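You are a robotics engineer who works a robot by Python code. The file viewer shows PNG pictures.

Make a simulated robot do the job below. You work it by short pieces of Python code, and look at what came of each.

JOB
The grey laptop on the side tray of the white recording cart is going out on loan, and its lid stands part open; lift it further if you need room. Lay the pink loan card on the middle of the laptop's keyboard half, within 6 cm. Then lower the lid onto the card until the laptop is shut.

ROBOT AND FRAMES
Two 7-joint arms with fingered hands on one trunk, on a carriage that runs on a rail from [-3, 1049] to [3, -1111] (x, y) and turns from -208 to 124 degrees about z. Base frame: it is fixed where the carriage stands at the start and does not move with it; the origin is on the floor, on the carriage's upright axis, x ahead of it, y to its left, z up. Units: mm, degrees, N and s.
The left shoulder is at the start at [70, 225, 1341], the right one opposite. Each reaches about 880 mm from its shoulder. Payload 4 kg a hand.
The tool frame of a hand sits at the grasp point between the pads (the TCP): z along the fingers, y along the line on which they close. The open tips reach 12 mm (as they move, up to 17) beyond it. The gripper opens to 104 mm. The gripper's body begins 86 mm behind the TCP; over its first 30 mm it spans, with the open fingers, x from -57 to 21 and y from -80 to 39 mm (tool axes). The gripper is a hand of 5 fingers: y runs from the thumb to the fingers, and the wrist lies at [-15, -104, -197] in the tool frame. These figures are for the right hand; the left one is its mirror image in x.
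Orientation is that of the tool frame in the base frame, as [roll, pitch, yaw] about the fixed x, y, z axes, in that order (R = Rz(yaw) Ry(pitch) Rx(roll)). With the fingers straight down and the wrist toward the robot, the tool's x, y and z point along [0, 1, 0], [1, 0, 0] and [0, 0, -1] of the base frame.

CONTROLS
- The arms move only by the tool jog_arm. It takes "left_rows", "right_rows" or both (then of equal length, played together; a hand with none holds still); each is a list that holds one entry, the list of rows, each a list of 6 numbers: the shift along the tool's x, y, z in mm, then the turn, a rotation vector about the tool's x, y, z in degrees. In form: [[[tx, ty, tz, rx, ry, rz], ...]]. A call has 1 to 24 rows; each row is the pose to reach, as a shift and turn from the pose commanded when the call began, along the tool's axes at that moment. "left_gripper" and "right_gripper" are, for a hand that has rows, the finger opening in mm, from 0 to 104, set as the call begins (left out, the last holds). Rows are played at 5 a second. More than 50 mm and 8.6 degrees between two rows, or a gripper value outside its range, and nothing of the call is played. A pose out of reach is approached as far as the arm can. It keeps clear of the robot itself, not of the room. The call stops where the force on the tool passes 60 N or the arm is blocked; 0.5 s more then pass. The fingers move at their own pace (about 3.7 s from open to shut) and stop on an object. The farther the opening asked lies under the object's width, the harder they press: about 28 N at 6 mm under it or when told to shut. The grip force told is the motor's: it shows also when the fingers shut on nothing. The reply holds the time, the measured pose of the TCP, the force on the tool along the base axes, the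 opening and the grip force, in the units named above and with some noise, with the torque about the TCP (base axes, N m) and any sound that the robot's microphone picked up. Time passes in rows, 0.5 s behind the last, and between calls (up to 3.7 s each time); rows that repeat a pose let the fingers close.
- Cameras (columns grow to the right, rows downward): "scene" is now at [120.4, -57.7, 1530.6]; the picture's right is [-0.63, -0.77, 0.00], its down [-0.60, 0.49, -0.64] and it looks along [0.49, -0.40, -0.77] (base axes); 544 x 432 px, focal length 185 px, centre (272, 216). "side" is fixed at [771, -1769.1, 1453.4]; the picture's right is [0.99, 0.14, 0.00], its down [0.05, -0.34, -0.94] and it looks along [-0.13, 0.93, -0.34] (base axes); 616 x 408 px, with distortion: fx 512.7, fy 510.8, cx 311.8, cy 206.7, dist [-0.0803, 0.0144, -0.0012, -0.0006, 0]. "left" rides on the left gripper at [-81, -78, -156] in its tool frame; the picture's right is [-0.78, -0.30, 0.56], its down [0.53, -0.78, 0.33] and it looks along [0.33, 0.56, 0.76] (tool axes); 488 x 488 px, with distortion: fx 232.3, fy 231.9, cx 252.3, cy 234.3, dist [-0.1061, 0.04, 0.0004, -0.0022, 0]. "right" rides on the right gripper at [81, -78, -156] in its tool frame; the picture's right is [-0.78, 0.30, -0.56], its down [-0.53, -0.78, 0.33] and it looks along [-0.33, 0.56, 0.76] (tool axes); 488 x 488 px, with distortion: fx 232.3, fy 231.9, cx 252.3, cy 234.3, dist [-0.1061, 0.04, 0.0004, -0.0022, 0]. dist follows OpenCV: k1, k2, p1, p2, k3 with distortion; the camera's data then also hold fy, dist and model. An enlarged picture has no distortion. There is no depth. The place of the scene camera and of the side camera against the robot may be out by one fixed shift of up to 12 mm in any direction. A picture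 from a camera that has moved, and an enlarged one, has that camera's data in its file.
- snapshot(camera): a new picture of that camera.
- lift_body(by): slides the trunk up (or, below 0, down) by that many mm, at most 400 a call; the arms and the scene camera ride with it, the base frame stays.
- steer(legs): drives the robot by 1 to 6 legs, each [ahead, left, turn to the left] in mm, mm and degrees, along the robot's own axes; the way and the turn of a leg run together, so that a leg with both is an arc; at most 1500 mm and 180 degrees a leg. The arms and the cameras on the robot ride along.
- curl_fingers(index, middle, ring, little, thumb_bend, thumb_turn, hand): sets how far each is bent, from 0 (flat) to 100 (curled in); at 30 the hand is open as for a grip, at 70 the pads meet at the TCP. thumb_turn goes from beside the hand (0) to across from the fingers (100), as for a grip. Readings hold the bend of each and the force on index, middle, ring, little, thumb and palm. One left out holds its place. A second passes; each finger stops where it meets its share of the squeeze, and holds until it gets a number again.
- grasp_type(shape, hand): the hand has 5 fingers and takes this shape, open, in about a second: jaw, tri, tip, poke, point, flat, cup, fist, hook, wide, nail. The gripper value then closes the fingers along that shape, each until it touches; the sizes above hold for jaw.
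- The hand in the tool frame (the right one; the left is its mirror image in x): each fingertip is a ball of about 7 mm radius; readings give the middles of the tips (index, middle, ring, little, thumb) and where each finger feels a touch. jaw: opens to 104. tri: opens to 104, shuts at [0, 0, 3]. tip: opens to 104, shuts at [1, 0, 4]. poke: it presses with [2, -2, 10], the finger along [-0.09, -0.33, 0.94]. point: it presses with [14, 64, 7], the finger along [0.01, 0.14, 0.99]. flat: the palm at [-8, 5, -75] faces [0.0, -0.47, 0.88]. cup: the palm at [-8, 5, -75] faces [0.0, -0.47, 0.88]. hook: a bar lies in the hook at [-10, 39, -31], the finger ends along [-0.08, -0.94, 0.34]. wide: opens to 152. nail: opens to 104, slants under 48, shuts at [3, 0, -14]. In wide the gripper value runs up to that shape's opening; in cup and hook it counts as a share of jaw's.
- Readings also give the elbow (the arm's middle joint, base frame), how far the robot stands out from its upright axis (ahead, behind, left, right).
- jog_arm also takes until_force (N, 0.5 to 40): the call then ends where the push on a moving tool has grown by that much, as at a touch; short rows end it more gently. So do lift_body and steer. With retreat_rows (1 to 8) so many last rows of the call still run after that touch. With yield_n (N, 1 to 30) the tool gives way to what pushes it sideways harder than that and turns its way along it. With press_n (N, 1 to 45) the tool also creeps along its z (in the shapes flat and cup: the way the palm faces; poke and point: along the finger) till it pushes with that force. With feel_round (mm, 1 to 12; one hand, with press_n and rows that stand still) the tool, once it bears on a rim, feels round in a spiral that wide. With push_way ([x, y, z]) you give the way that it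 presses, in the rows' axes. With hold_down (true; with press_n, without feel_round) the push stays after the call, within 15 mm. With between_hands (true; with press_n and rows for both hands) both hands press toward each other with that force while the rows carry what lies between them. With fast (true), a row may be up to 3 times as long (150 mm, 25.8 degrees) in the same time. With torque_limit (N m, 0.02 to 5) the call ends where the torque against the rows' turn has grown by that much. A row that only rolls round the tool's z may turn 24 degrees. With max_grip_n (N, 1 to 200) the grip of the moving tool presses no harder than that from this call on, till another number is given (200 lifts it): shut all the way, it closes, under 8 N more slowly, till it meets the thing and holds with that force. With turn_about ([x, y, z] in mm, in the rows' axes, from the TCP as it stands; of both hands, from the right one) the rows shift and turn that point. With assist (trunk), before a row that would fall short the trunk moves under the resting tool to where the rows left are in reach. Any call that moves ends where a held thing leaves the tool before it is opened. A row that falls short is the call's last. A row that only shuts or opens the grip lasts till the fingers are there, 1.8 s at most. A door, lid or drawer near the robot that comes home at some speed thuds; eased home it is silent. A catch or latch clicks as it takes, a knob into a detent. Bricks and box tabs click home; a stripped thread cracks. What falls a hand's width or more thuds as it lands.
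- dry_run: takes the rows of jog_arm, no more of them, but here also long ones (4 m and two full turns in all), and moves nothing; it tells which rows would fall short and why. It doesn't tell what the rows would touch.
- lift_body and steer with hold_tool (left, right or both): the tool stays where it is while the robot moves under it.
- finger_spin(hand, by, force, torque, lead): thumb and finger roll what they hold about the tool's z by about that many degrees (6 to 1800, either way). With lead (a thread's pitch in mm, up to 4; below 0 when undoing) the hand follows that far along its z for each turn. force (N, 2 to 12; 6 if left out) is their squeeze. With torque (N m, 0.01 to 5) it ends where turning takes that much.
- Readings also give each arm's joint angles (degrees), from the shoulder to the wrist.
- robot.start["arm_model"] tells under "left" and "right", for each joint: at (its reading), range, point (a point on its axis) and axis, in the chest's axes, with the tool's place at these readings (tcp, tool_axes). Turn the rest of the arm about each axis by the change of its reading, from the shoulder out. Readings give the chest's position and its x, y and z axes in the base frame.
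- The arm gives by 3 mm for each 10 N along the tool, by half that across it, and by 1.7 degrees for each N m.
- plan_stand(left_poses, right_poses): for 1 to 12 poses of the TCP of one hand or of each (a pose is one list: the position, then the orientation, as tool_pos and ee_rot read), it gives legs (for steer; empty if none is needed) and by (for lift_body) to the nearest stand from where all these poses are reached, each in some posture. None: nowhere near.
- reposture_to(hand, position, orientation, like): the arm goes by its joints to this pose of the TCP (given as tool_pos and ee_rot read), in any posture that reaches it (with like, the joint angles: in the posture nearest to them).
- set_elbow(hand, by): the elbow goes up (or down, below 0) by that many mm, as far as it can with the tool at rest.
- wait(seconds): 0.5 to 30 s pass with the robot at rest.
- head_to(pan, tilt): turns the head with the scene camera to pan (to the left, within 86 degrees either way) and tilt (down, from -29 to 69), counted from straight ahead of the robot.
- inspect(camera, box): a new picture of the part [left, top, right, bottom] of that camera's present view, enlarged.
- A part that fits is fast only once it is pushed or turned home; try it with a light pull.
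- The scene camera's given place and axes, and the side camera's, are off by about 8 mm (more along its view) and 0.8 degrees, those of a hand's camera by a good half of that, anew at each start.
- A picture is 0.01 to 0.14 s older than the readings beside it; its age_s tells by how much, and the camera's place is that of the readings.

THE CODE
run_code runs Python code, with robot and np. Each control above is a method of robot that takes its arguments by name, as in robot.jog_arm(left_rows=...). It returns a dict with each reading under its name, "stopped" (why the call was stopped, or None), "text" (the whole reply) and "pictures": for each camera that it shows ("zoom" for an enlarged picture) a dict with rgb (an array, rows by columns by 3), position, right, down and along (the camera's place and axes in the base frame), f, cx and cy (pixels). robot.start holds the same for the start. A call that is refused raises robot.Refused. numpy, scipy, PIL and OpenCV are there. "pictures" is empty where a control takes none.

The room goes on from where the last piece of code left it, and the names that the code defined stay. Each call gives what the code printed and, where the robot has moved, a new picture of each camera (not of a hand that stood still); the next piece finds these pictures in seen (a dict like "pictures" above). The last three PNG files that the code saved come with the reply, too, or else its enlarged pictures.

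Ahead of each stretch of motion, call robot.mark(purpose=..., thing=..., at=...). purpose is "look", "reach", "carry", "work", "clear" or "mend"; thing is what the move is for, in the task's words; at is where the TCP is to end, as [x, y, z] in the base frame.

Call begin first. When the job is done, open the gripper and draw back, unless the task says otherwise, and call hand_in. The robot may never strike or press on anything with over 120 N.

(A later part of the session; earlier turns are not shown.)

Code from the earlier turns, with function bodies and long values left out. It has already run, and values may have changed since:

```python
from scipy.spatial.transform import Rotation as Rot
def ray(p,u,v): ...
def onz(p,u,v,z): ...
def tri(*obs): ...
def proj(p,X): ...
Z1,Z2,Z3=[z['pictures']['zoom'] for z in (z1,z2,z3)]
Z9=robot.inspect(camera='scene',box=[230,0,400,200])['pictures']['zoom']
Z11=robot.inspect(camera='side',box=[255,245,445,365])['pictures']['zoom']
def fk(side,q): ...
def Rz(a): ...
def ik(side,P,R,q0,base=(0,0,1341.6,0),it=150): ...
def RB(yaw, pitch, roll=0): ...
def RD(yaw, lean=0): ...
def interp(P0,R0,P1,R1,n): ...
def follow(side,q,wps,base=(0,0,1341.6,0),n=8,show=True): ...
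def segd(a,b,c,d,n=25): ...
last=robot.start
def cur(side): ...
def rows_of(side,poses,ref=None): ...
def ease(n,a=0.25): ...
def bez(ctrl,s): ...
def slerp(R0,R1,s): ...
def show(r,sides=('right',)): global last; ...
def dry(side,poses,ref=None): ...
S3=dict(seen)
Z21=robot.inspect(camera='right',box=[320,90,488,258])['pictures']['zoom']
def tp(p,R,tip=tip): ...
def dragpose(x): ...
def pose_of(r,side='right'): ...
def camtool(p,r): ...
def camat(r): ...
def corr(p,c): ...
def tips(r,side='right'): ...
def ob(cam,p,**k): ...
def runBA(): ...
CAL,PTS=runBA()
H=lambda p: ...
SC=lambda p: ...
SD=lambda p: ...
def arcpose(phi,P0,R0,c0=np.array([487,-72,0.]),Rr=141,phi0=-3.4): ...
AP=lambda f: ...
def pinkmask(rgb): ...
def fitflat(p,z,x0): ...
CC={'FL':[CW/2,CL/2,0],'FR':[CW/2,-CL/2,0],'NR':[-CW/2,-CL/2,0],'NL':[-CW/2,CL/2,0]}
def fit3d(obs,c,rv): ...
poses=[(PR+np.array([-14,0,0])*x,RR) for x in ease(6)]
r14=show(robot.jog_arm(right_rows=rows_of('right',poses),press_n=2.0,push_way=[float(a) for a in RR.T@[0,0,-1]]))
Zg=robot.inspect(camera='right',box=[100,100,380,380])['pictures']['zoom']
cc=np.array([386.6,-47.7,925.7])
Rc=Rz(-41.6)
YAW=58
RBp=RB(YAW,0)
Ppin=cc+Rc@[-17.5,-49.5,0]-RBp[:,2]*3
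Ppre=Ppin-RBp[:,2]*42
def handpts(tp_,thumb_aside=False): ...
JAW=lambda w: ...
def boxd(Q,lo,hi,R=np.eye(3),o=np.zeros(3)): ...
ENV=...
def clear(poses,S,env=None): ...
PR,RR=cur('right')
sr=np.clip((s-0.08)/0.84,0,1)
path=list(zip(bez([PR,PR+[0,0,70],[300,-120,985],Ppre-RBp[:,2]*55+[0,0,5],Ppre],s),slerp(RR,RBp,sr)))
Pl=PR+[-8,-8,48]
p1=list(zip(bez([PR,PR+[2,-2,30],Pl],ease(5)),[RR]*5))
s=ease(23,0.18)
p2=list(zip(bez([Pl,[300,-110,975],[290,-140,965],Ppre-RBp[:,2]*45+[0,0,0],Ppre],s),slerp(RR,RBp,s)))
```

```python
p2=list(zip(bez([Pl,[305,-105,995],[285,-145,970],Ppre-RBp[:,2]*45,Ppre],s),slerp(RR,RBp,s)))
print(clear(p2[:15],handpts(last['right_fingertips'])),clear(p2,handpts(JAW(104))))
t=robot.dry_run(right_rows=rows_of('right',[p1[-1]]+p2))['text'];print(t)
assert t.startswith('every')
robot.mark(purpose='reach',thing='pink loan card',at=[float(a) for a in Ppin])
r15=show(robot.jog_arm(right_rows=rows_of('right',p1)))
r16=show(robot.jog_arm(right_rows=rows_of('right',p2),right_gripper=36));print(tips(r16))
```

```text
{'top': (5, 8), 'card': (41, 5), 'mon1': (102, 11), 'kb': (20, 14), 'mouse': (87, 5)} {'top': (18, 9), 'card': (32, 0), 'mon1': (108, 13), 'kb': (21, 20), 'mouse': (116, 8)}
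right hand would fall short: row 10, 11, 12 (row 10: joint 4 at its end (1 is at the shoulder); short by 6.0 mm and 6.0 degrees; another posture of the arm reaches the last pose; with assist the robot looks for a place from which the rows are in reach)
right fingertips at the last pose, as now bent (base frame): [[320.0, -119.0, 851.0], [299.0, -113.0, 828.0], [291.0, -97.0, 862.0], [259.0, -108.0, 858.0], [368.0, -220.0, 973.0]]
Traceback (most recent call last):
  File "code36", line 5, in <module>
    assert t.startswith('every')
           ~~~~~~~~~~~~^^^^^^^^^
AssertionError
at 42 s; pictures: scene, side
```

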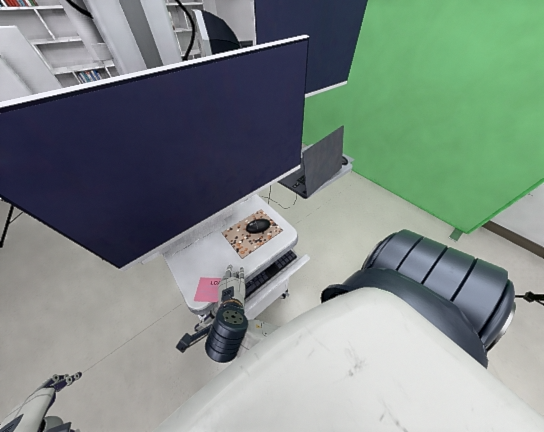

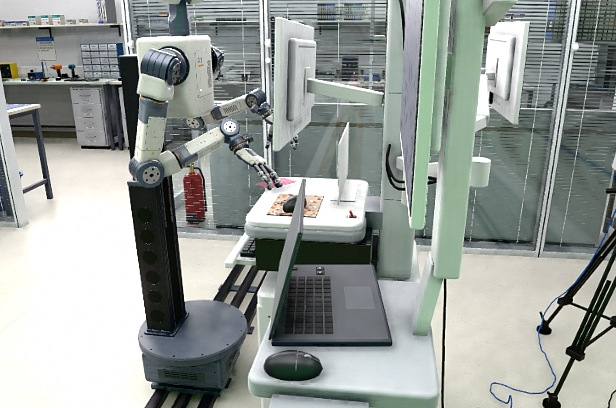

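```python
best=None
for c1_,c2_ in [([285,-80,980],[280,-115,965]),([292,-90,980],[285,-125,965]),([300,-110,975],[290,-140,965])]:
    p2=list(zip(bez([Pl,c1_,c2_,Ppre-RBp[:,2]*40,Ppre],s),slerp(RR,RBp,s)))
    t=robot.dry_run(right_rows=rows_of('right',[p1[-1]]+p2))['text']
    print(t.split('\n')[0],clear(p2[:15],handpts(last['right_fingertips'])),clear(p2,handpts(JAW(104))))
    if t.startswith('every'): best=p2;break
assert best
robot.mark(purpose='reach',thing='pink loan card',at=[float(a) for a in Ppin])
r15=show(robot.jog_arm(right_rows=rows_of('right',p1)))
r16=show(robot.jog_arm(right_rows=rows_of('right',best),right_gripper=36));print(tips(r16))
```

```text
every row is in reach {'top': (8, 8), 'card': (28, 6), 'mon1': (108, 12), 'kb': (20, 14), 'mouse': (100, 3)} {'top': (21, 7), 'card': (25, 5), 'mon1': (112, 13), 'kb': (21, 20), 'mouse': (117, 0)}
stopped: None
t: 43.9
right_tool_pos: [322.1, -91.1, 967.2]
right_ee_rot: [174.9, 9.4, 71.0]
right_ft_force: [0.1, -0.6, 0.1]
right_ft_torque: [-0.03, 0.02, -0.01]
right_opening: 152.1
right_grip_force: 0.1
right_shape: fingers
right_bend: [19.0, 7.0, 27.0, 14.0, 13.0, 20.0]
right_finger forces: [0.0, 0.0, 0.1, 0.0, 0.0, 0.0]
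right_fingertips: [[8.2, 74.2, -4.1], [-11.0, 97.5, -10.7], [-28.4, 63.6, -1.0], [-48.2, 66.5, -26.3], [102.5, -49.9, -66.4]]
right_joint angles: [-15.7, 1.7, -45.8, 132.9, -51.5, -98.5, 40.5]
right_elbow: [-4.9, -219.9, 1010.9]
right joints allow a turn about the tool's z of: [20.0, -320.0]
trunk travel left (down, up): [-837.0, 103.0]
robot x, y, heading: [-1.1, -1.5, 0.3]
stands out: [420.0, 228.0, 1269.0, 1332.0]
chest position: [-0.4, -0.1, 1341.9]
chest axes: [[1.0, 0.0, 0.0], [0.0, 1.0, 0.0], [0.0, 0.0, 1.0]]
head pan, tilt: [-39.3, 50.3]
stopped: None
t: 49.5
right_tool_pos: [317.3, -112.1, 924.6]
right_ee_rot: [-89.9, 0.0, -31.9]
right_ft_force: [0.0, 0.0, -0.1]
right_ft_torque: [0.01, 0.02, -0.01]
right_opening: 36.3
right_grip_force: 0.1
right_shape: jaw
right_bend: [57.0, 57.0, 56.0, 56.0, 55.0, 100.0]
right_finger forces: [0.1, 0.0, 0.1, 0.0, 0.1, 0.0]
right_fingertips: [[6.0, 25.0, 4.3], [-10.5, 25.2, 4.2], [-27.7, 25.6, -0.3], [-42.2, 27.6, -11.2], [-0.5, -25.6, 2.9]]
right_joint angles: [-37.8, 12.6, 1.6, 124.8, 58.7, -58.2, 112.3]
right_elbow: [-119.5, -300.0, 1066.4]
right joints allow a turn about the tool's z of: [130.0, -360.0]
trunk travel left (down, up): [-837.0, 103.0]
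robot x, y, heading: [-1.1, -1.5, 0.3]
stands out: [412.0, 228.0, 1269.0, 1332.0]
chest position: [-0.4, -0.5, 1341.7]
chest axes: [[1.0, 0.0, 0.0], [0.0, 1.0, 0.0003], [0.0, -0.0003, 1.0]]
head pan, tilt: [-39.3, 50.3]
[array([ 324.7, -111.6,  899.6]), array([ 310.6, -102.9,  899.4]), array([293.6, -97.7, 899. ]), array([275.6, -99.3, 897. ]), array([ 318.4, -109.4,  950.2])]
at 50 s; pictures: scene, right, side
```

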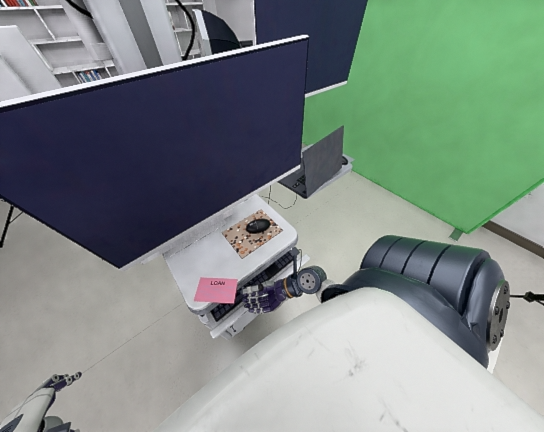

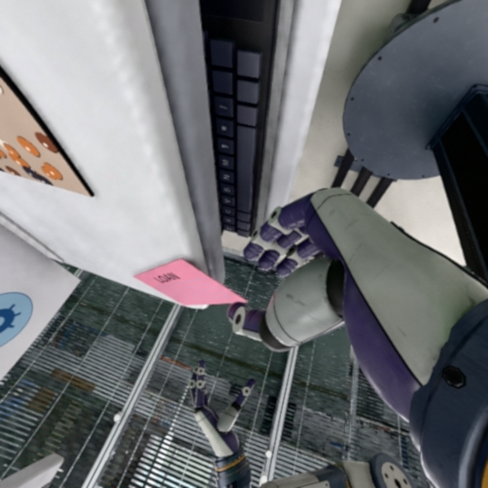

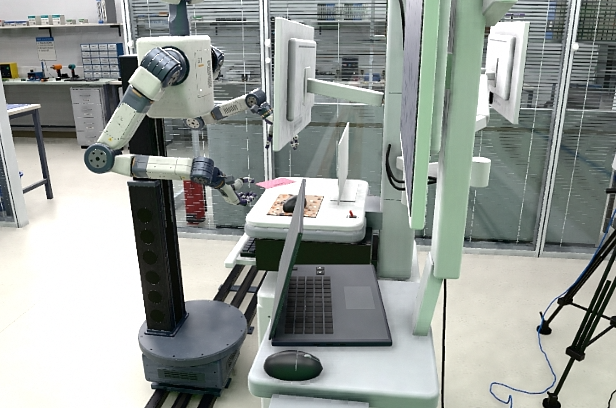

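```python
S16=dict(seen)
Zg=robot.inspect(camera='right',box=[120,190,290,360])['pictures']['zoom']
Zc=robot.inspect(camera='scene',box=[185,255,275,327])['pictures']['zoom']
Za=robot.inspect(camera='side',box=[225,160,305,215])['pictures']['zoom']
print(fitflat(H(Zg),926.5,[386,-48,-41]),fitflat(SC(Zc),926.5,[386,-48,-41]))
print(proj(H(Zg),tips(r16)),proj(SC(Zc),tips(r16)))
```

```text
(array([386.2, -46.8, -41.6]), np.float64(0.5207100591715976)) (array([386.3, -46.1, -42. ]), np.float64(0.9228723404255319))
[[374.5 173.8]
 [415.9 199.5]
 [465.7 221.2]
 [523.5 229.8]
 [340.6 341.7]] [[362.1 236.8]
 [363.4 268.3]
 [373.1 301.2]
 [395.4 328.8]
 [354.1 218.8]]
at 50 s; pictures: 090_zoom.png, 091_zoom.png, 092_zoom.png
```

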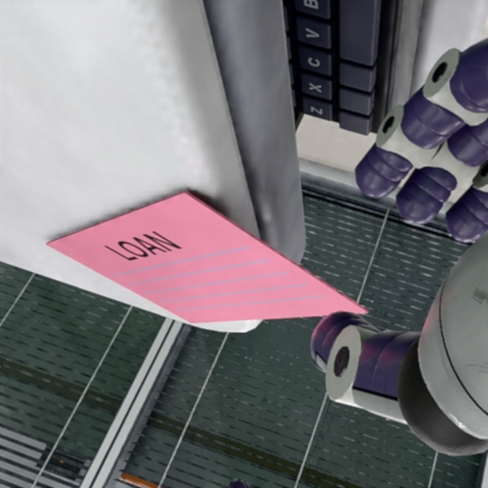

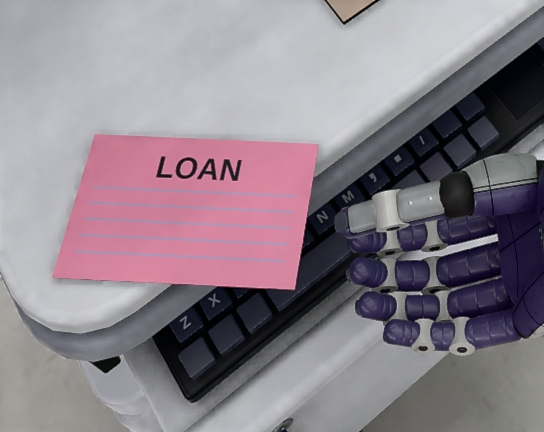

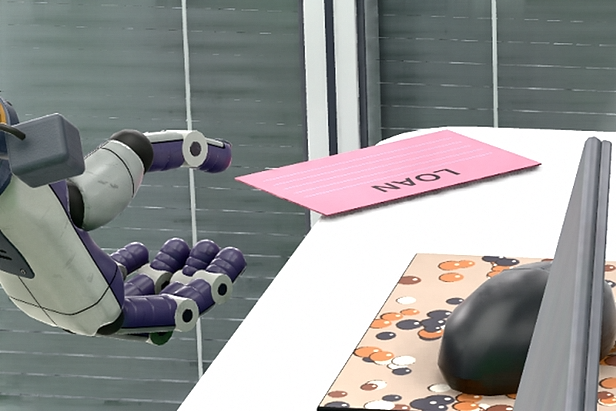

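```python
cc=np.array([386.2,-46.5,927.3]);Rc=Rz(-41.7)
Ppin=cc+Rc@[-17.5,-48,0]-RBp[:,2]*3
PR,RR=cur('right');s=ease(7)
poses=list(zip(bez([PR,Ppin],s),slerp(RR,RBp,s)))
robot.mark(purpose='reach',thing='pink loan card',at=[float(a) for a in Ppin])
r17=show(robot.jog_arm(right_rows=rows_of('right',poses)));print(Ppin,tips(r17))
assert np.linalg.norm(r17['right_ft_force'])<3 and np.linalg.norm(cur('right')[0]-Ppin)<3
r18=show(robot.jog_arm(right_rows=[[[0,0,0,0,0,0]]*2],right_gripper=0,max_grip_n=10))
Zg=robot.inspect(camera='right',box=[150,190,320,360])['pictures']['zoom']
Za=robot.inspect(camera='side',box=[225,160,305,215])['pictures']['zoom']
```

```text
stopped: None
t: 51.4
right_tool_pos: [339.2, -71.6, 927.6]
right_ee_rot: [-90.0, 0.0, -32.0]
right_ft_force: [-0.2, -0.6, 1.0]
right_ft_torque: [-0.01, 0.0, -0.01]
right_opening: 36.3
right_grip_force: 0.1
right_shape: jaw
right_bend: [57.0, 57.0, 56.0, 56.0, 55.0, 100.0]
right_finger forces: [0.0, 0.0, 0.1, 0.0, 0.0, 0.0]
right_fingertips: [[6.0, 25.0, 4.3], [-10.5, 25.2, 4.2], [-27.7, 25.6, -0.3], [-42.2, 27.6, -11.2], [-0.5, -25.6, 2.9]]
right_joint angles: [-32.4, 12.0, -6.2, 124.0, 50.4, -56.6, 120.2]
right_elbow: [-89.7, -294.5, 1051.3]
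right joints allow a turn about the tool's z of: [130.0, -360.0]
trunk travel left (down, up): [-837.0, 103.0]
robot x, y, heading: [-1.1, -1.5, 0.3]
stands out: [412.0, 228.0, 1269.0, 1332.0]
chest position: [-0.4, -0.2, 1342.1]
chest axes: [[1.0, 0.0, 0.0], [0.0, 1.0, 0.0001], [0.0, -0.0001, 1.0]]
head pan, tilt: [-39.3, 50.3]
[339.6 -73.2 927.3] [array([346.6, -71.1, 902.6]), array([332.5, -62.5, 902.4]), array([315.6, -57.2, 902. ]), array([297.5, -58.7, 900. ]), array([340.3, -68.9, 953.2])]
stopped: None
t: 53.8
right_tool_pos: [339.2, -71.6, 927.6]
right_ee_rot: [-90.0, -0.1, -31.9]
right_ft_force: [-0.4, -0.3, 0.2]
right_mean force: [0.17, -0.08, 0.01]
right_ft_torque: [-0.03, -0.02, -0.02]
right_opening: 0.7
right_grip_force: 10.3
right_shape: jaw
right_bend: [71.0, 71.0, 72.0, 72.0, 68.0, 100.0]
right_finger forces: [3.4, 3.8, 0.0, 0.0, 7.6, 0.0]
right_fingertips: [[4.3, 4.9, 3.0], [-11.9, 4.0, 4.3], [-27.6, 0.7, 1.0], [-42.2, 1.8, -12.4], [0.0, -7.6, 2.6]]
right_touch: [[5.5, 0.1, 3.5], [-10.6, -1.5, 4.4], -, -, [0.4, -4.0, 2.6]]
right_joint angles: [-32.4, 12.0, -6.2, 124.1, 50.4, -56.6, 120.2]
right_elbow: [-89.7, -294.5, 1051.3]
right joints allow a turn about the tool's z of: [130.0, -360.0]
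trunk travel left (down, up): [-837.0, 103.0]
robot x, y, heading: [-1.1, -1.5, 0.3]
stands out: [412.0, 228.0, 1269.0, 1332.0]
chest position: [-0.4, -0.1, 1342.1]
chest axes: [[1.0, 0.0, 0.0], [0.0, 1.0, 0.0], [0.0, 0.0, 1.0]]
head pan, tilt: [-39.3, 50.3]
at 54 s; pictures: scene, right, side, 095_zoom.png, 096_zoom.png
```

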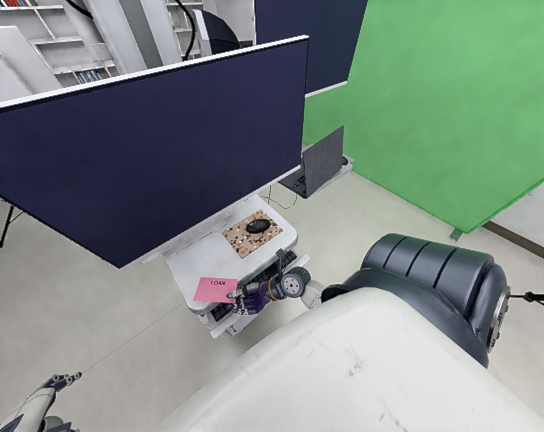

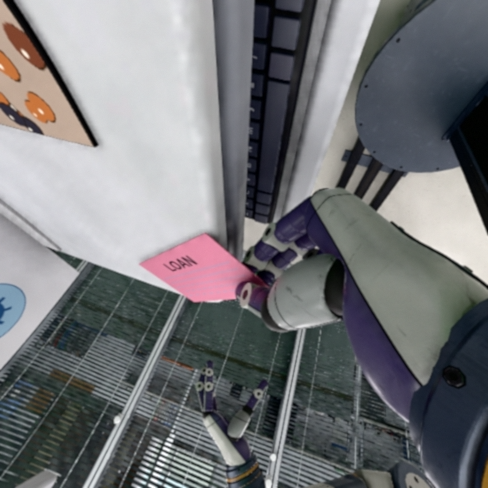

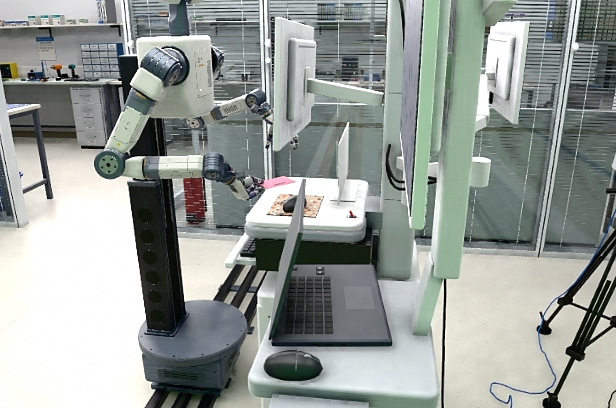

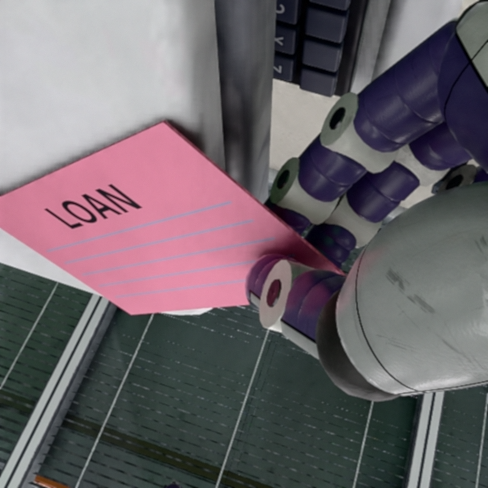

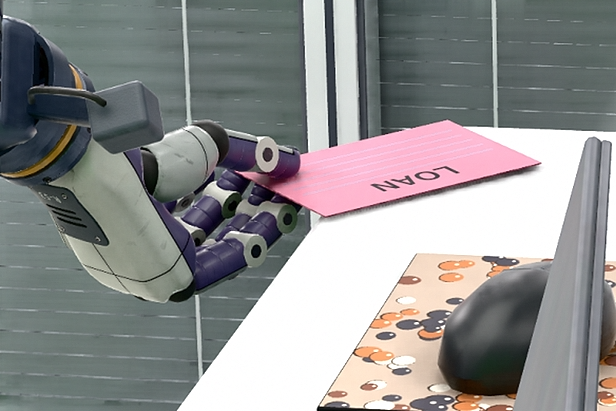

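```python
PR,RR=cur('right')
robot.mark(purpose='carry',thing='pink loan card',at=[665,-825,938])
poses=[(PR+np.array([0,0,85])*x,RR) for x in ease(10,0.35)]
r19=show(robot.jog_arm(right_rows=rows_of('right',poses)))
Zg=robot.inspect(camera='right',box=[120,190,290,360])['pictures']['zoom']
Zc=robot.inspect(camera='scene',box=[175,240,275,320])['pictures']['zoom']
Za=robot.inspect(camera='side',box=[225,135,305,190])['pictures']['zoom']
```

```text
stopped: None
t: 56.1
right_tool_pos: [339.3, -70.6, 1013.0]
right_ee_rot: [-90.0, 0.0, -31.9]
right_ft_force: [-1.4, -0.4, 0.5]
right_ft_torque: [0.04, 0.01, -0.02]
right_opening: 1.2
right_grip_force: 10.0
right_shape: jaw
right_bend: [70.0, 71.0, 72.0, 72.0, 68.0, 100.0]
right_finger forces: [3.9, 3.6, 0.1, 0.0, 7.3, 0.0]
right_fingertips: [[6.2, 5.6, 4.3], [-10.8, 3.1, 2.2], [-27.6, 0.7, 1.0], [-42.2, 1.8, -12.4], [0.0, -7.6, 2.6]]
right_touch: [[6.4, 0.1, 3.1], [-10.4, -3.1, 3.6], -, -, [-0.9, -3.1, 2.1]]
right_joint angles: [-30.9, 12.1, -4.3, 138.5, 46.2, -68.5, 132.5]
right_elbow: [-82.8, -294.4, 1046.3]
right joints allow a turn about the tool's z of: [70.0, -360.0]
trunk travel left (down, up): [-837.0, 103.0]
robot x, y, heading: [-1.1, -1.5, 0.3]
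stands out: [412.0, 228.0, 1269.0, 1332.0]
chest position: [-0.5, 0.0, 1342.1]
chest axes: [[1.0, 0.0, 0.0001], [0.0, 1.0, 0.0], [-0.0001, 0.0, 1.0]]
head pan, tilt: [-39.3, 50.3]
at 56 s; pictures: scene, right, side, 099_zoom.png, 100_zoom.png, 101_zoom.png
```

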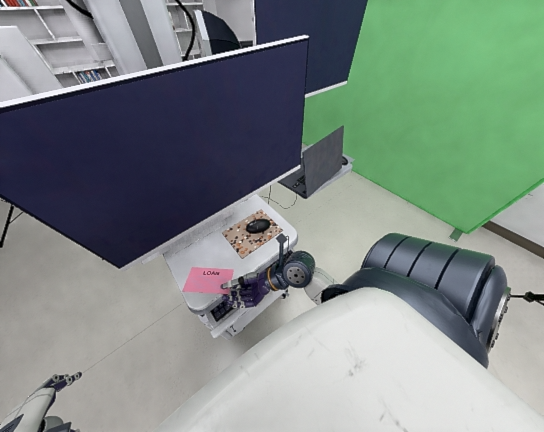

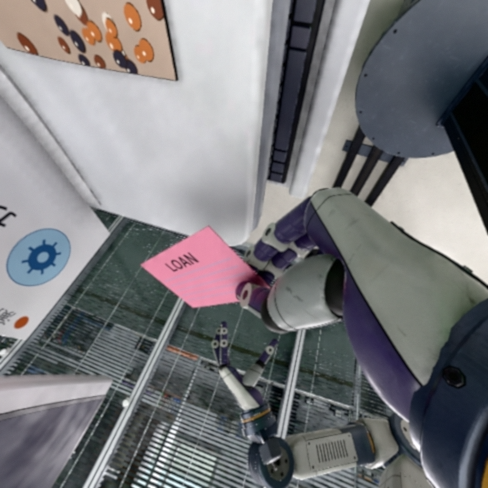

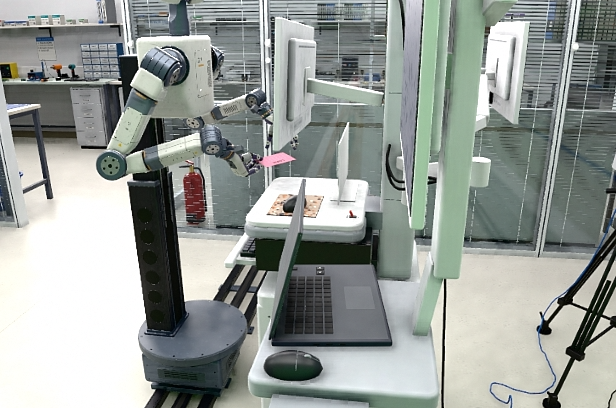

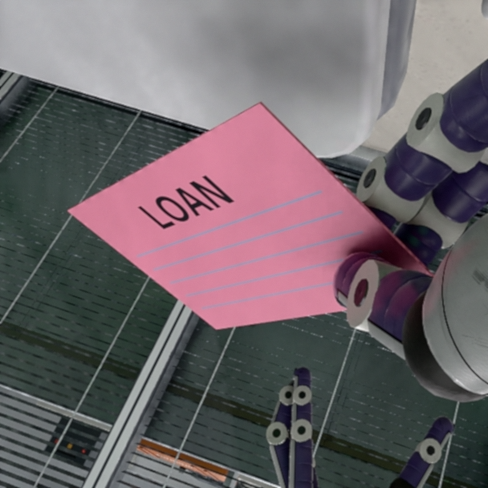

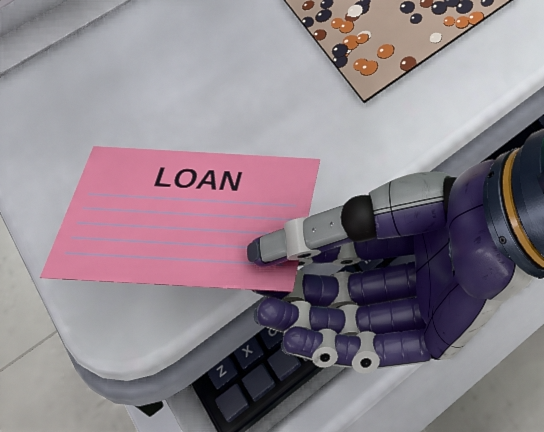

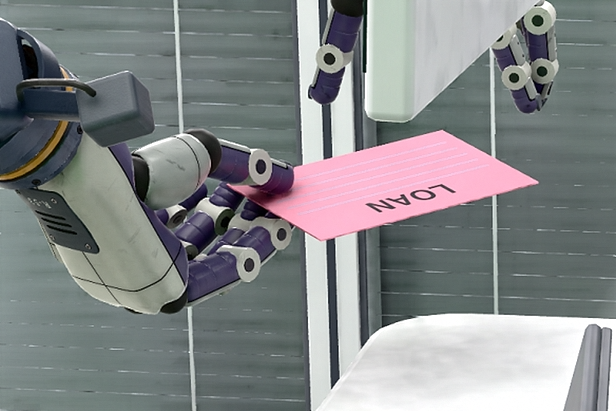

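```python
c,R=fit3d([(H(Zg),'FR',(261,102)),(H(Zg),'FL',(68,210)),(H(Zg),'NL',(217,329)),(SC(Zc),'FL',(94,146)),(SC(Zc),'FR',(320,159)),(SC(Zc),'NR',(293,291)),(SC(Zc),'NL',(40,277)),(SD(Za),'FR',(321,239)),(SD(Za),'FL',(539,182)),(SD(Za),'NL',(442,130)),(SD(Za),'NR',(228,185))],[386,-46,1015],[0,0,-0.72])
PR,RR=cur('right');ct=RR.T@(c-PR);Rct=RR.T@R;print(ct,np.round(Rct,2).tolist())
LY=7.6;RL_=Rz(LY);LC=np.array([657.3,-766.7,887.5])
hinge=LC+RL_@[-113,0,2];top=np.array([602.5,-771,1111]);dl=RL_.T@(top-hinge);LA=np.degrees(np.arctan2(dl[2],dl[0]));print('lid angle',LA,np.linalg.norm(dl))
Ry=lambda a:Rot.from_euler('y',a,degrees=True).as_matrix();Rx=lambda a:Rot.from_euler('x',a,degrees=True).as_matrix()
ENV2={'lid':([0,-171,-4],[232,171,4],RL_@Ry(-LA),hinge),'deck':([-117,-171,-18],[117,171,2.5],RL_,LC),'mon2':([790,-1170,1205],[900,-530,1600]),'post':([835,-870,860],[900,-780,1300]),'mouse':([560,-1050,865],[690,-970,905]),'mon1':ENV['mon1']}
def placepose(du,dv,pitch,roll,yaw=0,h=0):
    Rcard=RL_@Rz(yaw)@Ry(roll)@Rx(-pitch);Rh=Rcard@Rct.T
    low=min((Rcard@np.array(v))[2] for v in CC.values())
    cen=LC+RL_@[du,dv,0]+[0,0,h-low+1]
    return cen-Rh@ct,Rh
def swivel_set(P,R,base,q0):
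    q,e,pts=ik('right',P,R,q0,base);Sh,W,E=pts[1],pts[5],pts[3];a=(W-Sh)/np.linalg.norm(W-Sh)
    c_=Sh+a*((E-Sh)@a);r_=np.linalg.norm(E-c_);dn=np.array([0,0,-1.]);dn-=a*(dn@a);dn/=np.linalg.norm(dn);rt=np.cross(dn,a)
    cur_=np.degrees(np.arctan2((E-c_)@rt,(E-c_)@dn));out=[]
    for sw in (0,30,60):
        E2=c_+r_*(dn*np.cos(np.radians(sw))+rt*np.sin(np.radians(sw)))
        Q=W+np.linspace(0,1,30)[:,None]*(E2-W);out.append(int(boxd(Q,*ENV2['lid']).min()-38))
    return q,round(e,1),int(cur_),out
HS=handpts(JAW(0))
for args in [(15,-10,20,12,0),(20,-15,18,15,0),(20,-15,24,15,0),(22,-20,15,15,0)]:
    P,Rh=placepose(*args);print(args,P,'wrist',RL_.T@(P+Rh@[-15,-104,-197]-LC),clear([(P,Rh)],HS,ENV2))
    for base in [(3,-1105,1342,45),(3,-1105,1342,60),(3,-1105,1220,45),(3,-1105,1220,60)]:
        print('   ',base,swivel_set(P,Rh,base,[25,30,10,65,48,-90,110]))
```

```text
centre [ 387.1  -46.4 1012.7] euler [  3.3   8.8 -40.9] res 0.9637076937155917
{'FL': array([ 456.4,  -23.9, 1010.5]), 'FR': array([ 373.8, -117.5, 1003.4]), 'NR': array([ 317.8,  -68.9, 1014.8]), 'NL': array([ 400.4,   24.6, 1022. ])}
[27.8  0.3 45.8] [[0.98, 0.17, 0.14], [0.15, -0.06, -0.99], [-0.15, 0.98, -0.08]]
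lid angle 75.29921376223844 229.01582263468356
(15, -10, 20, 12, 0) [ 663.7 -823.   938.1] wrist [  35.2 -195.8  221.4] {'lid': (41, 0), 'deck': (11, 0), 'mon2': (72, 0), 'post': (24, 0), 'mouse': (54, 0), 'mon1': (388, 0)}
    (3, -1105, 1342, 45) (array([ 41.2,  18.8,  -1.3,  50.4,  46.7, -91.1, 107.8]), np.float64(0.0), 16, [14, 26, 35])
    (3, -1105, 1342, 60) (array([ 22.7,  31.2,  15. ,  66.4,  53.3, -94.7, 111.7]), np.float64(0.0), 23, [8, 26, 37])
    (3, -1105, 1220, 45) (array([  45.5,   21. ,   -0.5,   64.6,   49.1, -105.6,  119.3]), np.float64(0.0), 15, [16, 32, 40])
    (3, -1105, 1220, 60) (array([  28.1,   34.7,   16.9,   78.5,   56.2, -109.1,  123.1]), np.float64(0.0), 20, [10, 32, 41])
(20, -15, 18, 15, 0) [ 670.1 -827.7  937. ] wrist [  48.5 -207.4  213.3] {'lid': (51, 0), 'deck': (7, 0), 'mon2': (70, 0), 'post': (22, 0), 'mouse': (48, 0), 'mon1': (395, 0)}
    (3, -1105, 1342, 45) (array([ 43.3,  19.3,   0.1,  44.7,  48.6, -91.3, 105.3]), np.float64(0.0), 15, [27, 40, 48])
    (3, -1105, 1342, 60) (array([ 24.1,  31.8,  16.2,  61.8,  55.5, -95.3, 109.7]), np.float64(0.0), 22, [21, 40, 51])
    (3, -1105, 1220, 45) (array([  46.4,   21.4,    1.1,   60.8,   50.9, -105.8,  118. ]), np.float64(0.0), 14, [29, 47, 56])
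    (3, -1105, 1220, 60) (array([  28.7,   35. ,   18.4,   75. ,   58.2, -109.4,  122. ]), np.float64(0.0), 19, [23, 47, 57])
(20, -15, 24, 15, 0) [ 671.1 -825.7  947.6] wrist [  53.5 -187.   237.7] {'lid': (49, 0), 'deck': (23, 0), 'mon2': (48, 0), 'post': (8, 0), 'mouse': (62, 0), 'mon1': (389, 0)}
    (3, -1105, 1342, 45) (array([ 46.7,  19.2,  -3.5,  43.8,  45.3, -94.5, 108.1]), np.float64(0.0), 16, [14, 28, 40])
    (3, -1105, 1342, 60) (array([ 27.4,  32.9,  12.4,  62. ,  52.2, -99.3, 112.8]), np.float64(0.0), 23, [4, 27, 43])
    (3, -1105, 1220, 45) (array([  50.9,   21.4,   -2.7,   58.2,   48.1, -109.3,  119.2]), np.float64(0.0), 15, [13, 32, 44])
    (3, -1105, 1220, 60) (array([  33.3,   36.2,   14. ,   73.4,   55.3, -113.6,  123.6]), np.float64(0.0), 20, [7, 33, 46])
(22, -20, 15, 15, 0) [ 672.2 -833.2  931.5] wrist [  47.9 -221.8  200.3] {'lid': (53, 0), 'deck': (0, 0), 'mon2': (81, 0), 'post': (31, 0), 'mouse': (36, 0), 'mon1': (403, 0)}
    (3, -1105, 1342, 45) (array([ 41.9,  19.7,   2. ,  44.4,  50.5, -89.8, 103.1]), np.float64(0.0), 14, [40, 52, 59])
    (3, -1105, 1342, 60) (array([ 22.5,  31.6,  18.2,  61.1,  57.5, -93.6, 107.4]), np.float64(0.0), 22, [33, 52, 62])
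    (3, -1105, 1220, 45) (array([  44.3,   21.7,    3.2,   61.6,   52.6, -104.2,  116.7]), np.float64(0.0), 13, [42, 59, 67])
    (3, -1105, 1220, 60) (array([  26.4,   34.7,   20.8,   75.2,   59.9, -107.4,  120.5]), np.float64(0.0), 19, [35, 59, 68])
at 56 s; pictures: none, as the robot has not moved
```

```python
print('tripod foot',onz(H(S3['right']),385,410,0))
zt=868
print('post',[onz(SD(Z11),u,v,zt) for u,v in [(509,303),(557,306),(507,245)]],[onz(H(Z21),u,v,zt) for u,v in [(162,142),(192,153)]])
print('laptop bottom',[onz(SD(Z11),u,v,zt) for u,v in [(57,337),(442,339)]])
print('mouse',[onz(SD(Z2),u,v,878) for u,v in [(178,350),(278,354),(228,372)]])
print('mon2',tri((SC(Z9),341,180),(SD(Z2),424,115)))
robot.mark(purpose='carry',thing='pink loan card',at=[668,-826,938])
r20=show(robot.steer(legs=[[0,-1100,0],[0,0,50]]),('left','right'))
```

```text
tripod foot [ -556.1 -1623.1     0. ]
post [array([ 839.7, -867.5,  868. ]), array([ 869. , -866.8,  868. ]), array([ 841.2, -799.7,  868. ])] [array([ 849.7, -810. ,  868. ]), array([ 864.1, -916.8,  868. ])]
laptop bottom [array([ 567.8, -940.1,  868. ]), array([ 798.2, -911.2,  868. ])]
mouse [array([  568.5, -1017.3,   878. ]), array([  675.1, -1009.7,   878. ]), array([  627.8, -1045.4,   878. ])]
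mon2 (array([  803.4, -1157. ,  1216. ]), array([0.6, 0.6]))
stopped: None
t: 64.0
left_tool_pos: [-11.5, -629.2, 976.7]
left_ee_rot: [-180.0, 0.0, 139.8]
left_ft_force: [0.1, 0.7, 0.0]
left_ft_torque: [0.01, 0.02, 0.01]
left_opening: 103.5
left_grip_force: 0.0
left_shape: jaw
left_bend: [30.0, 30.0, 30.0, 30.0, 30.0, 97.0]
left_finger forces: [0.0, 0.0, 0.0, 0.0, 0.0, 0.0]
left_fingertips: [[-6.3, 57.5, 3.1], [11.6, 58.5, 4.9], [28.2, 60.9, 0.3], [42.1, 57.6, -19.2], [0.3, -59.2, 1.6]]
left_joint angles: [-31.3, 30.3, 12.4, 142.6, 23.3, -74.1, 17.5]
left_elbow: [-342.3, -871.5, 1085.4]
right_tool_pos: [277.0, -867.2, 1011.4]
right_ee_rot: [-90.0, 0.0, 17.9]
right_ft_force: [-0.3, -0.2, 0.4]
right_ft_torque: [-0.02, -0.01, -0.02]
right_opening: 0.7
right_grip_force: 10.3
right_shape: jaw
right_bend: [71.0, 71.0, 72.0, 72.0, 68.0, 100.0]
right_finger forces: [4.2, 3.3, 0.0, 0.0, 7.5, 0.1]
right_fingertips: [[4.8, 5.0, 3.4], [-10.8, 3.1, 2.2], [-27.6, 0.7, 1.0], [-42.2, 1.8, -12.4], [-1.3, -9.2, 2.3]]
right_touch: [[6.3, -0.4, 2.5], [-9.9, -1.9, 2.9], -, -, [-1.1, -3.3, 3.5]]
right_joint angles: [-30.9, 12.1, -4.3, 138.5, 46.3, -68.4, 132.4]
right_elbow: [173.4, -1333.4, 1050.2]
trunk travel left (down, up): [-837.0, 103.0]
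robot x, y, heading: [3.6, -1083.9, 49.6]
stands out: [1872.0, 273.0, 1618.0, 353.0]
chest position: [3.7, -1079.3, 1341.6]
chest axes: [[0.6457, 0.7636, -0.0001], [-0.7636, 0.6457, 0.0001], [0.0001, 0.0, 1.0]]
head pan, tilt: [-39.3, 50.3]
at 64 s; pictures: scene, right, left, side
```

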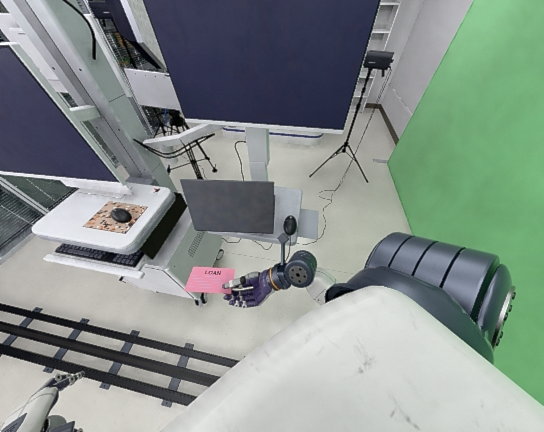

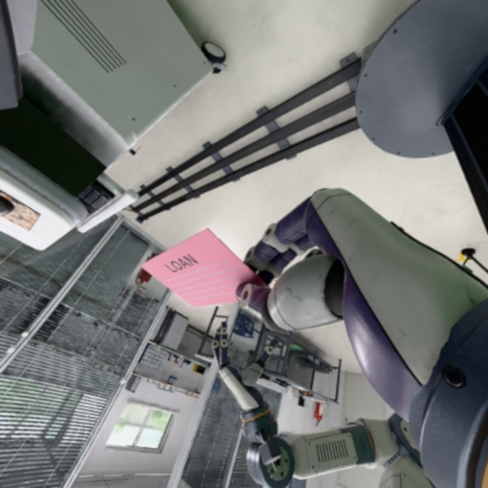

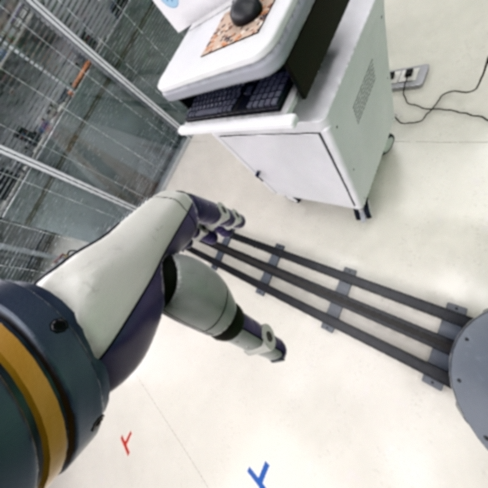

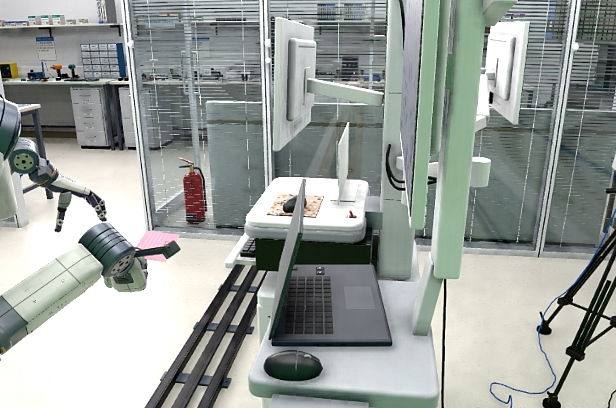

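```python
S20=dict(seen)
Y1=robot.inspect(camera='scene',box=[165,120,335,255])['pictures']['zoom']
Y2=robot.inspect(camera='side',box=[240,165,450,395])['pictures']['zoom']
Y3=robot.inspect(camera='right',box=[120,190,290,360])['pictures']['zoom']
print({k:proj(SC(Y1),PTS[k])[0] for k in ('tL','tR','hL')})
```

```text
{'tL': array([ 44.5, 190.2]), 'tR': array([345.3, 200.7]), 'hL': array([ 87.9, 350.4])}
at 64 s; pictures: 105_zoom.png, 106_zoom.png, 107_zoom.png
```

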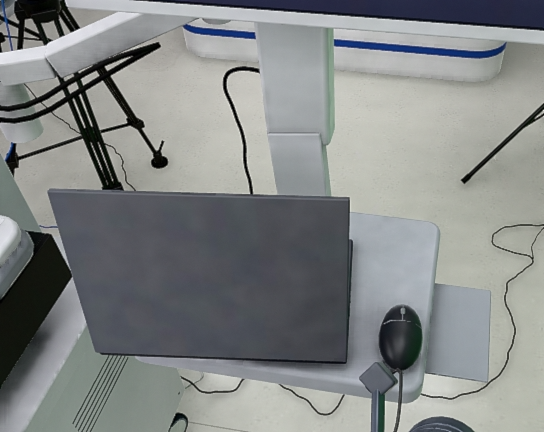

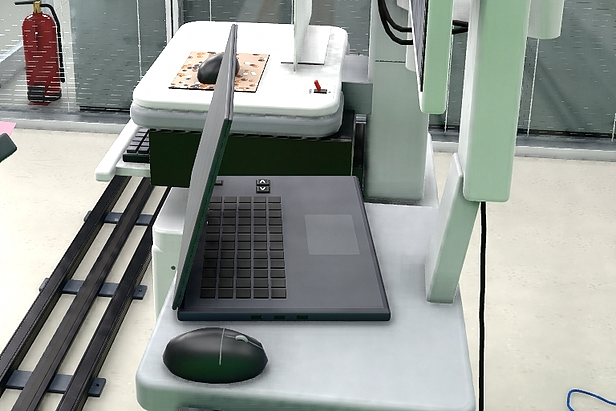

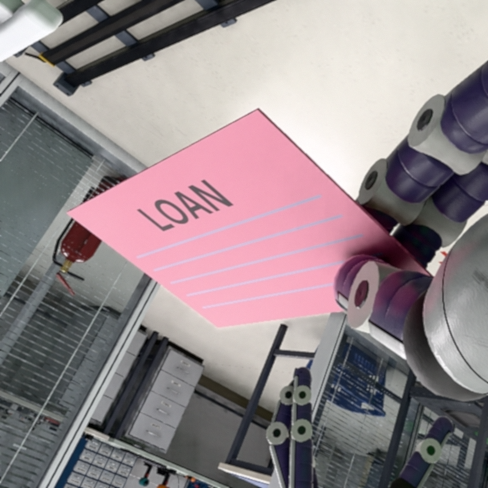

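```python
print('post top',tri((SC(Y1),322,133),(SD(Y2),462,177)),tri((SC(Y1),268,131),(SD(Y2),455,153)))
print('lid',tri((SC(Y1),49,190),(SD(Y2),234,25),(SC(Z1),225,184)),tri((SC(Y1),349,199),(SD(Y2),227,120),(SC(Z1),384,81)))
print('mouse',tri((SC(Y1),400,338),(SD(Y2),215,354)))
ENV2['post']=([838,-885,860],[900,-780,1300]);ENV2['mouse']=([565,-1050,865],[680,-975,908]);ENV2['mon2']=([793,-1165,1212],[900,-530,1600])
CS=np.array([[*(ct+Rct@[a,b,0]),1] for a in np.linspace(-37.5,37.5,4) for b in np.linspace(-62.5,62.5,6)])
Pf,Rf=placepose(18,-12,20,13,0)
Pap=Pf+RL_@[0,-150,42]
PR,RR=cur('right');s=ease(24,0.22)
Rs=[Rz(-14*np.sin(np.pi*x)**2)@R for x,R in zip(s,slerp(RR,Rf,s))]
p3=list(zip(bez([PR,[380,-1120,1010],[600,-1190,1000],[730,-1170,990],Pap],s),Rs))
print(np.array([p for p,_ in p3]))
print(clear(p3,HS,ENV2),clear(p3,CS,ENV2))
p4=[(p,Rf) for p in bez([Pap,Pf+[0,0,35],Pf],ease(12))]
print(clear(p4,HS,ENV2),clear(p4,CS,ENV2))
dry('right',p3[1::2]+p4[1::2])
base=(3.7,-1079.3,1341.6,49.8)
q=last['right_joint angles']
for P,R in p3+p4:
    q,e,pts=ik('right',P,R,q,base);Q=pts[5]+np.linspace(0,1,30)[:,None]*(pts[3]-pts[5])
    print(q,round(e,1),int(boxd(Q,*ENV2['lid']).min()-38))
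```

```text
post top (array([ 869.5, -858.5, 1023.9]), array([1.1, 1.1])) (array([ 869.1, -775.1, 1016. ]), array([2.5, 2.5]))
lid (array([ 581. , -607.2, 1111. ]), array([1.3, 2.1, 1.7])) (array([ 626. , -941.1, 1110.2]), array([1.8, 1.1, 1.9]))
mouse (array([  620.8, -1015.2,   883.6]), array([1.4, 1.4]))
[[  280.1  -874.6  1011.4]
 [  285.8  -887.7  1011.3]
 [  294.7  -906.1  1011.1]
 [  307.2  -929.7  1010.8]
 [  324.4  -957.7  1010.4]
 [  343.3  -984.5  1009.8]
 [  364.1 -1009.9  1009.1]
 [  386.6 -1033.8  1008.3]
 [  410.8 -1056.   1007.3]
 [  436.6 -1076.3  1006.2]
 [  463.9 -1094.4  1004.9]
 [  492.8 -1110.   1003.5]
 [  523.  -1122.8  1001.9]
 [  554.4 -1132.1  1000. ]
 [  586.8 -1136.8   997.9]
 [  619.4 -1135.2   995.5]
 [  650.3 -1124.7   992.7]
 [  674.9 -1103.5   989.7]
 [  689.2 -1074.3   986.9]
 [  694.2 -1042.    984.6]
 [  693.7 -1015.4   983. ]
 [  691.2  -995.1   982. ]
 [  688.8  -981.    981.3]
 [  687.1  -973.2   980.9]]
{'lid': (66, 23), 'deck': (80, 23), 'mon2': (28, 20), 'post': (139, 23), 'mouse': (40, 23), 'mon1': (430, 0)} {'lid': (61, 11), 'deck': (39, 23), 'mon2': (237, 18), 'post': (109, 23), 'mouse': (45, 18), 'mon1': (324, 0)}
{'lid': (39, 4), 'deck': (12, 11), 'mon2': (30, 0), 'post': (15, 11), 'mouse': (34, 4), 'mon1': (389, 10)} {'lid': (66, 0), 'deck': (-2, 11), 'mon2': (243, 0), 'post': (103, 5), 'mouse': (69, 0), 'mon1': (329, 9)}
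every row is in reach
[-32.1  13.1  -2.9 138.9  47.9 -68.2 131.9] 0.0 273
[-33.8  14.6  -0.5 139.6  50.4 -68.1 131.2] 0.0 273
[-36.4  16.5   3.1 140.4  53.9 -67.6 130.1] 0.0 275
[-39.9  18.7   8.  140.9  58.5 -66.9 128.6] 0.0 278
[-44.1  20.6  14.3 140.9  64.  -66.1 126.6] 0.0 285
[-47.9  22.   20.6 140.2  69.4 -65.5 124.5] 0.0 292
[-50.8  22.9  26.5 138.8  74.4 -65.5 122.5] 0.0 300
[-52.8  23.8  31.9 136.6  79.  -66.1 120.8] 0.0 307
[-53.7  25.   36.6 133.7  83.  -67.2 119.5] 0.0 313
[-53.8  26.8  40.4 130.   86.4 -68.7 118.3] 0.0 318
[-53.1  29.4  43.4 125.7  89.3 -70.5 117.2] 0.0 321
[-51.8  32.7  45.4 120.5  91.8 -72.5 115.9] 0.0 323
[-49.9  36.7  46.4 114.6  94.  -74.6 114.1] 0.0 323
[-47.2  41.4  46.  107.9  95.9 -76.7 111.9] 0.0 323
[-43.6  46.7  44.1 100.5  97.6 -78.7 109.3] 0.0 320
[-38.6  52.4  39.8  92.6  99.2 -80.1 106.3] 0.0 316
[-31.3  58.4  32.1  84.6 101.  -80.7 103.6] 0.0 306
[-20.6  63.3  20.4  77.7 102.6 -80.5 101.8] 0.0 287
[ -7.4  65.    7.5  73.3 101.9 -81.  101.9] 0.0 262
[  3.9  63.6  -1.8  71.1  98.7 -82.5 103.7] 0.0 232
[ 10.7  61.6  -6.8  70.5  95.5 -83.6 105.9] 0.0 206
[ 14.7  59.9  -9.6  70.5  93.2 -84.2 108. ] 0.0 186
[ 17.1  58.7 -11.4  70.7  91.7 -84.4 109.6] 0.0 172
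[ 18.3  58.1 -12.2  70.9  90.8 -84.6 110.6] 0.0 164
[ 19.   57.6 -12.7  70.9  90.3 -84.6 111.1] 0.0 160
[ 20.5  56.6 -13.7  70.8  89.4 -84.5 112. ] 0.0 151
[ 22.6  54.9 -15.1  70.5  88.  -84.5 113.3] 0.0 137
[ 24.8  53.3 -16.5  70.   86.5 -84.4 114.4] 0.0 123
[ 26.8  51.5 -17.9  69.3  85.1 -84.3 115.5] 0.0 109
[ 28.8  49.7 -19.2  68.3  83.7 -84.1 116.3] 0.0 96
[ 30.7  47.8 -20.4  67.1  82.4 -83.8 117. ] 0.0 83
[ 32.5  45.9 -21.7  65.7  81.  -83.4 117.4] 0.0 70
[ 34.2  43.9 -22.9  63.8  79.7 -82.8 117.6] 0.0 57
[ 35.6  41.9 -23.9  61.6  78.6 -82.  117.2] 0.0 45
[ 36.1  40.6 -24.5  59.7  77.9 -81.1 116.4] 0.0 39
[ 36.1  40.2 -24.6  58.9  77.8 -80.7 115.8] 0.0 37
at 64 s; pictures: scene, side
```

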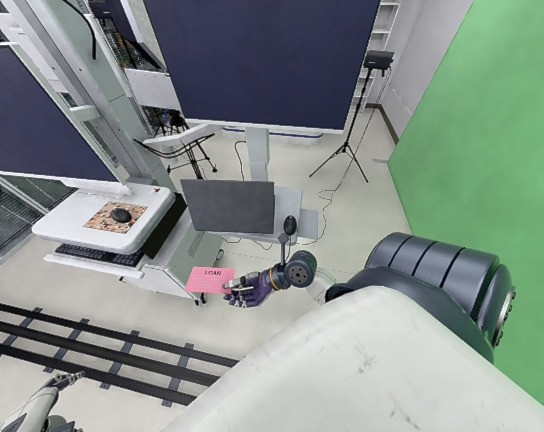

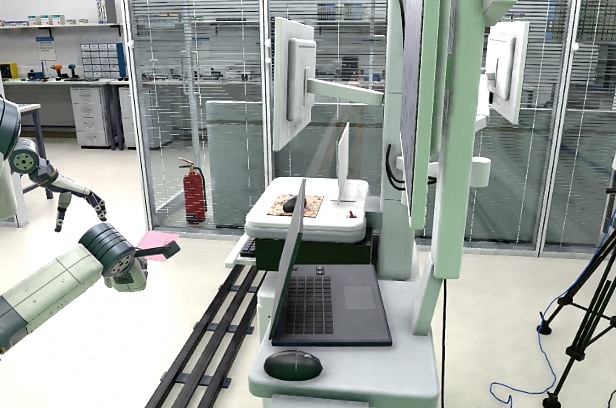

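```python
ENV2['post']=([862,-880,990],[920,-770,1300])
Pap=Pf+RL_@[-6,-135,36]
p3=list(zip(bez([PR,[380,-1115,1008],[595,-1180,995],[715,-1160,982],Pap],s),Rs))
print(clear(p3,HS,ENV2),clear(p3,CS,ENV2))
t=robot.dry_run(right_rows=rows_of('right',p3))['text'];assert t.startswith('every'),t
robot.mark(purpose='carry',thing='pink loan card',at=[float(a) for a in Pf])
r21=show(robot.jog_arm(right_rows=rows_of('right',p3)))
Y4=robot.inspect(camera='right',box=[20,120,388,488])['pictures']['zoom']
Y5=robot.inspect(camera='side',box=[220,150,480,380])['pictures']['zoom']
Y6=robot.inspect(camera='scene',box=[230,120,370,240])['pictures']['zoom']
```

```text
{'lid': (53, 23), 'deck': (69, 23), 'mon2': (38, 21), 'post': (137, 23), 'mouse': (32, 23), 'mon1': (430, 0)} {'lid': (55, 18), 'deck': (33, 23), 'mon2': (246, 18), 'post': (144, 23), 'mouse': (38, 17), 'mon1': (324, 0)}
stopped: None
t: 69.3
right_tool_pos: [678.8, -960.9, 975.4]
right_ee_rot: [-111.7, 8.1, 19.4]
right_ft_force: [-0.1, -0.9, 0.4]
right_ft_torque: [0.01, 0.03, 0.0]
right_opening: 0.1
right_grip_force: 10.1
right_shape: jaw
right_bend: [70.0, 71.0, 72.0, 72.0, 68.0, 100.0]
right_finger forces: [4.2, 3.2, 0.0, 0.0, 7.3, 0.0]
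right_fingertips: [[4.6, 4.8, 4.1], [-12.3, 3.1, 3.2], [-27.6, 0.7, 1.0], [-42.2, 1.8, -12.4], [-0.7, -7.9, 2.4]]
right_touch: [[6.4, -0.1, 3.3], [-11.0, -2.0, 2.7], -, -, [-1.4, -3.7, 3.8]]
right_joint angles: [17.9, 54.8, -9.7, 72.0, 87.0, -85.5, 112.0]
right_elbow: [482.2, -1287.9, 1157.4]
right joints allow a turn about the tool's z of: [50.0, -170.0]
trunk travel left (down, up): [-837.0, 103.0]
robot x, y, heading: [3.6, -1083.9, 49.6]
stands out: [1872.0, 273.0, 1617.0, 626.0]
chest position: [3.5, -1079.3, 1341.6]
chest axes: [[0.6454, 0.7638, 0.0], [-0.7638, 0.6454, 0.0], [0.0, 0.0, 1.0]]
head pan, tilt: [-39.3, 50.3]
at 69 s; pictures: scene, right, side, 112_zoom.png, 113_zoom.png, 114_zoom.png
```

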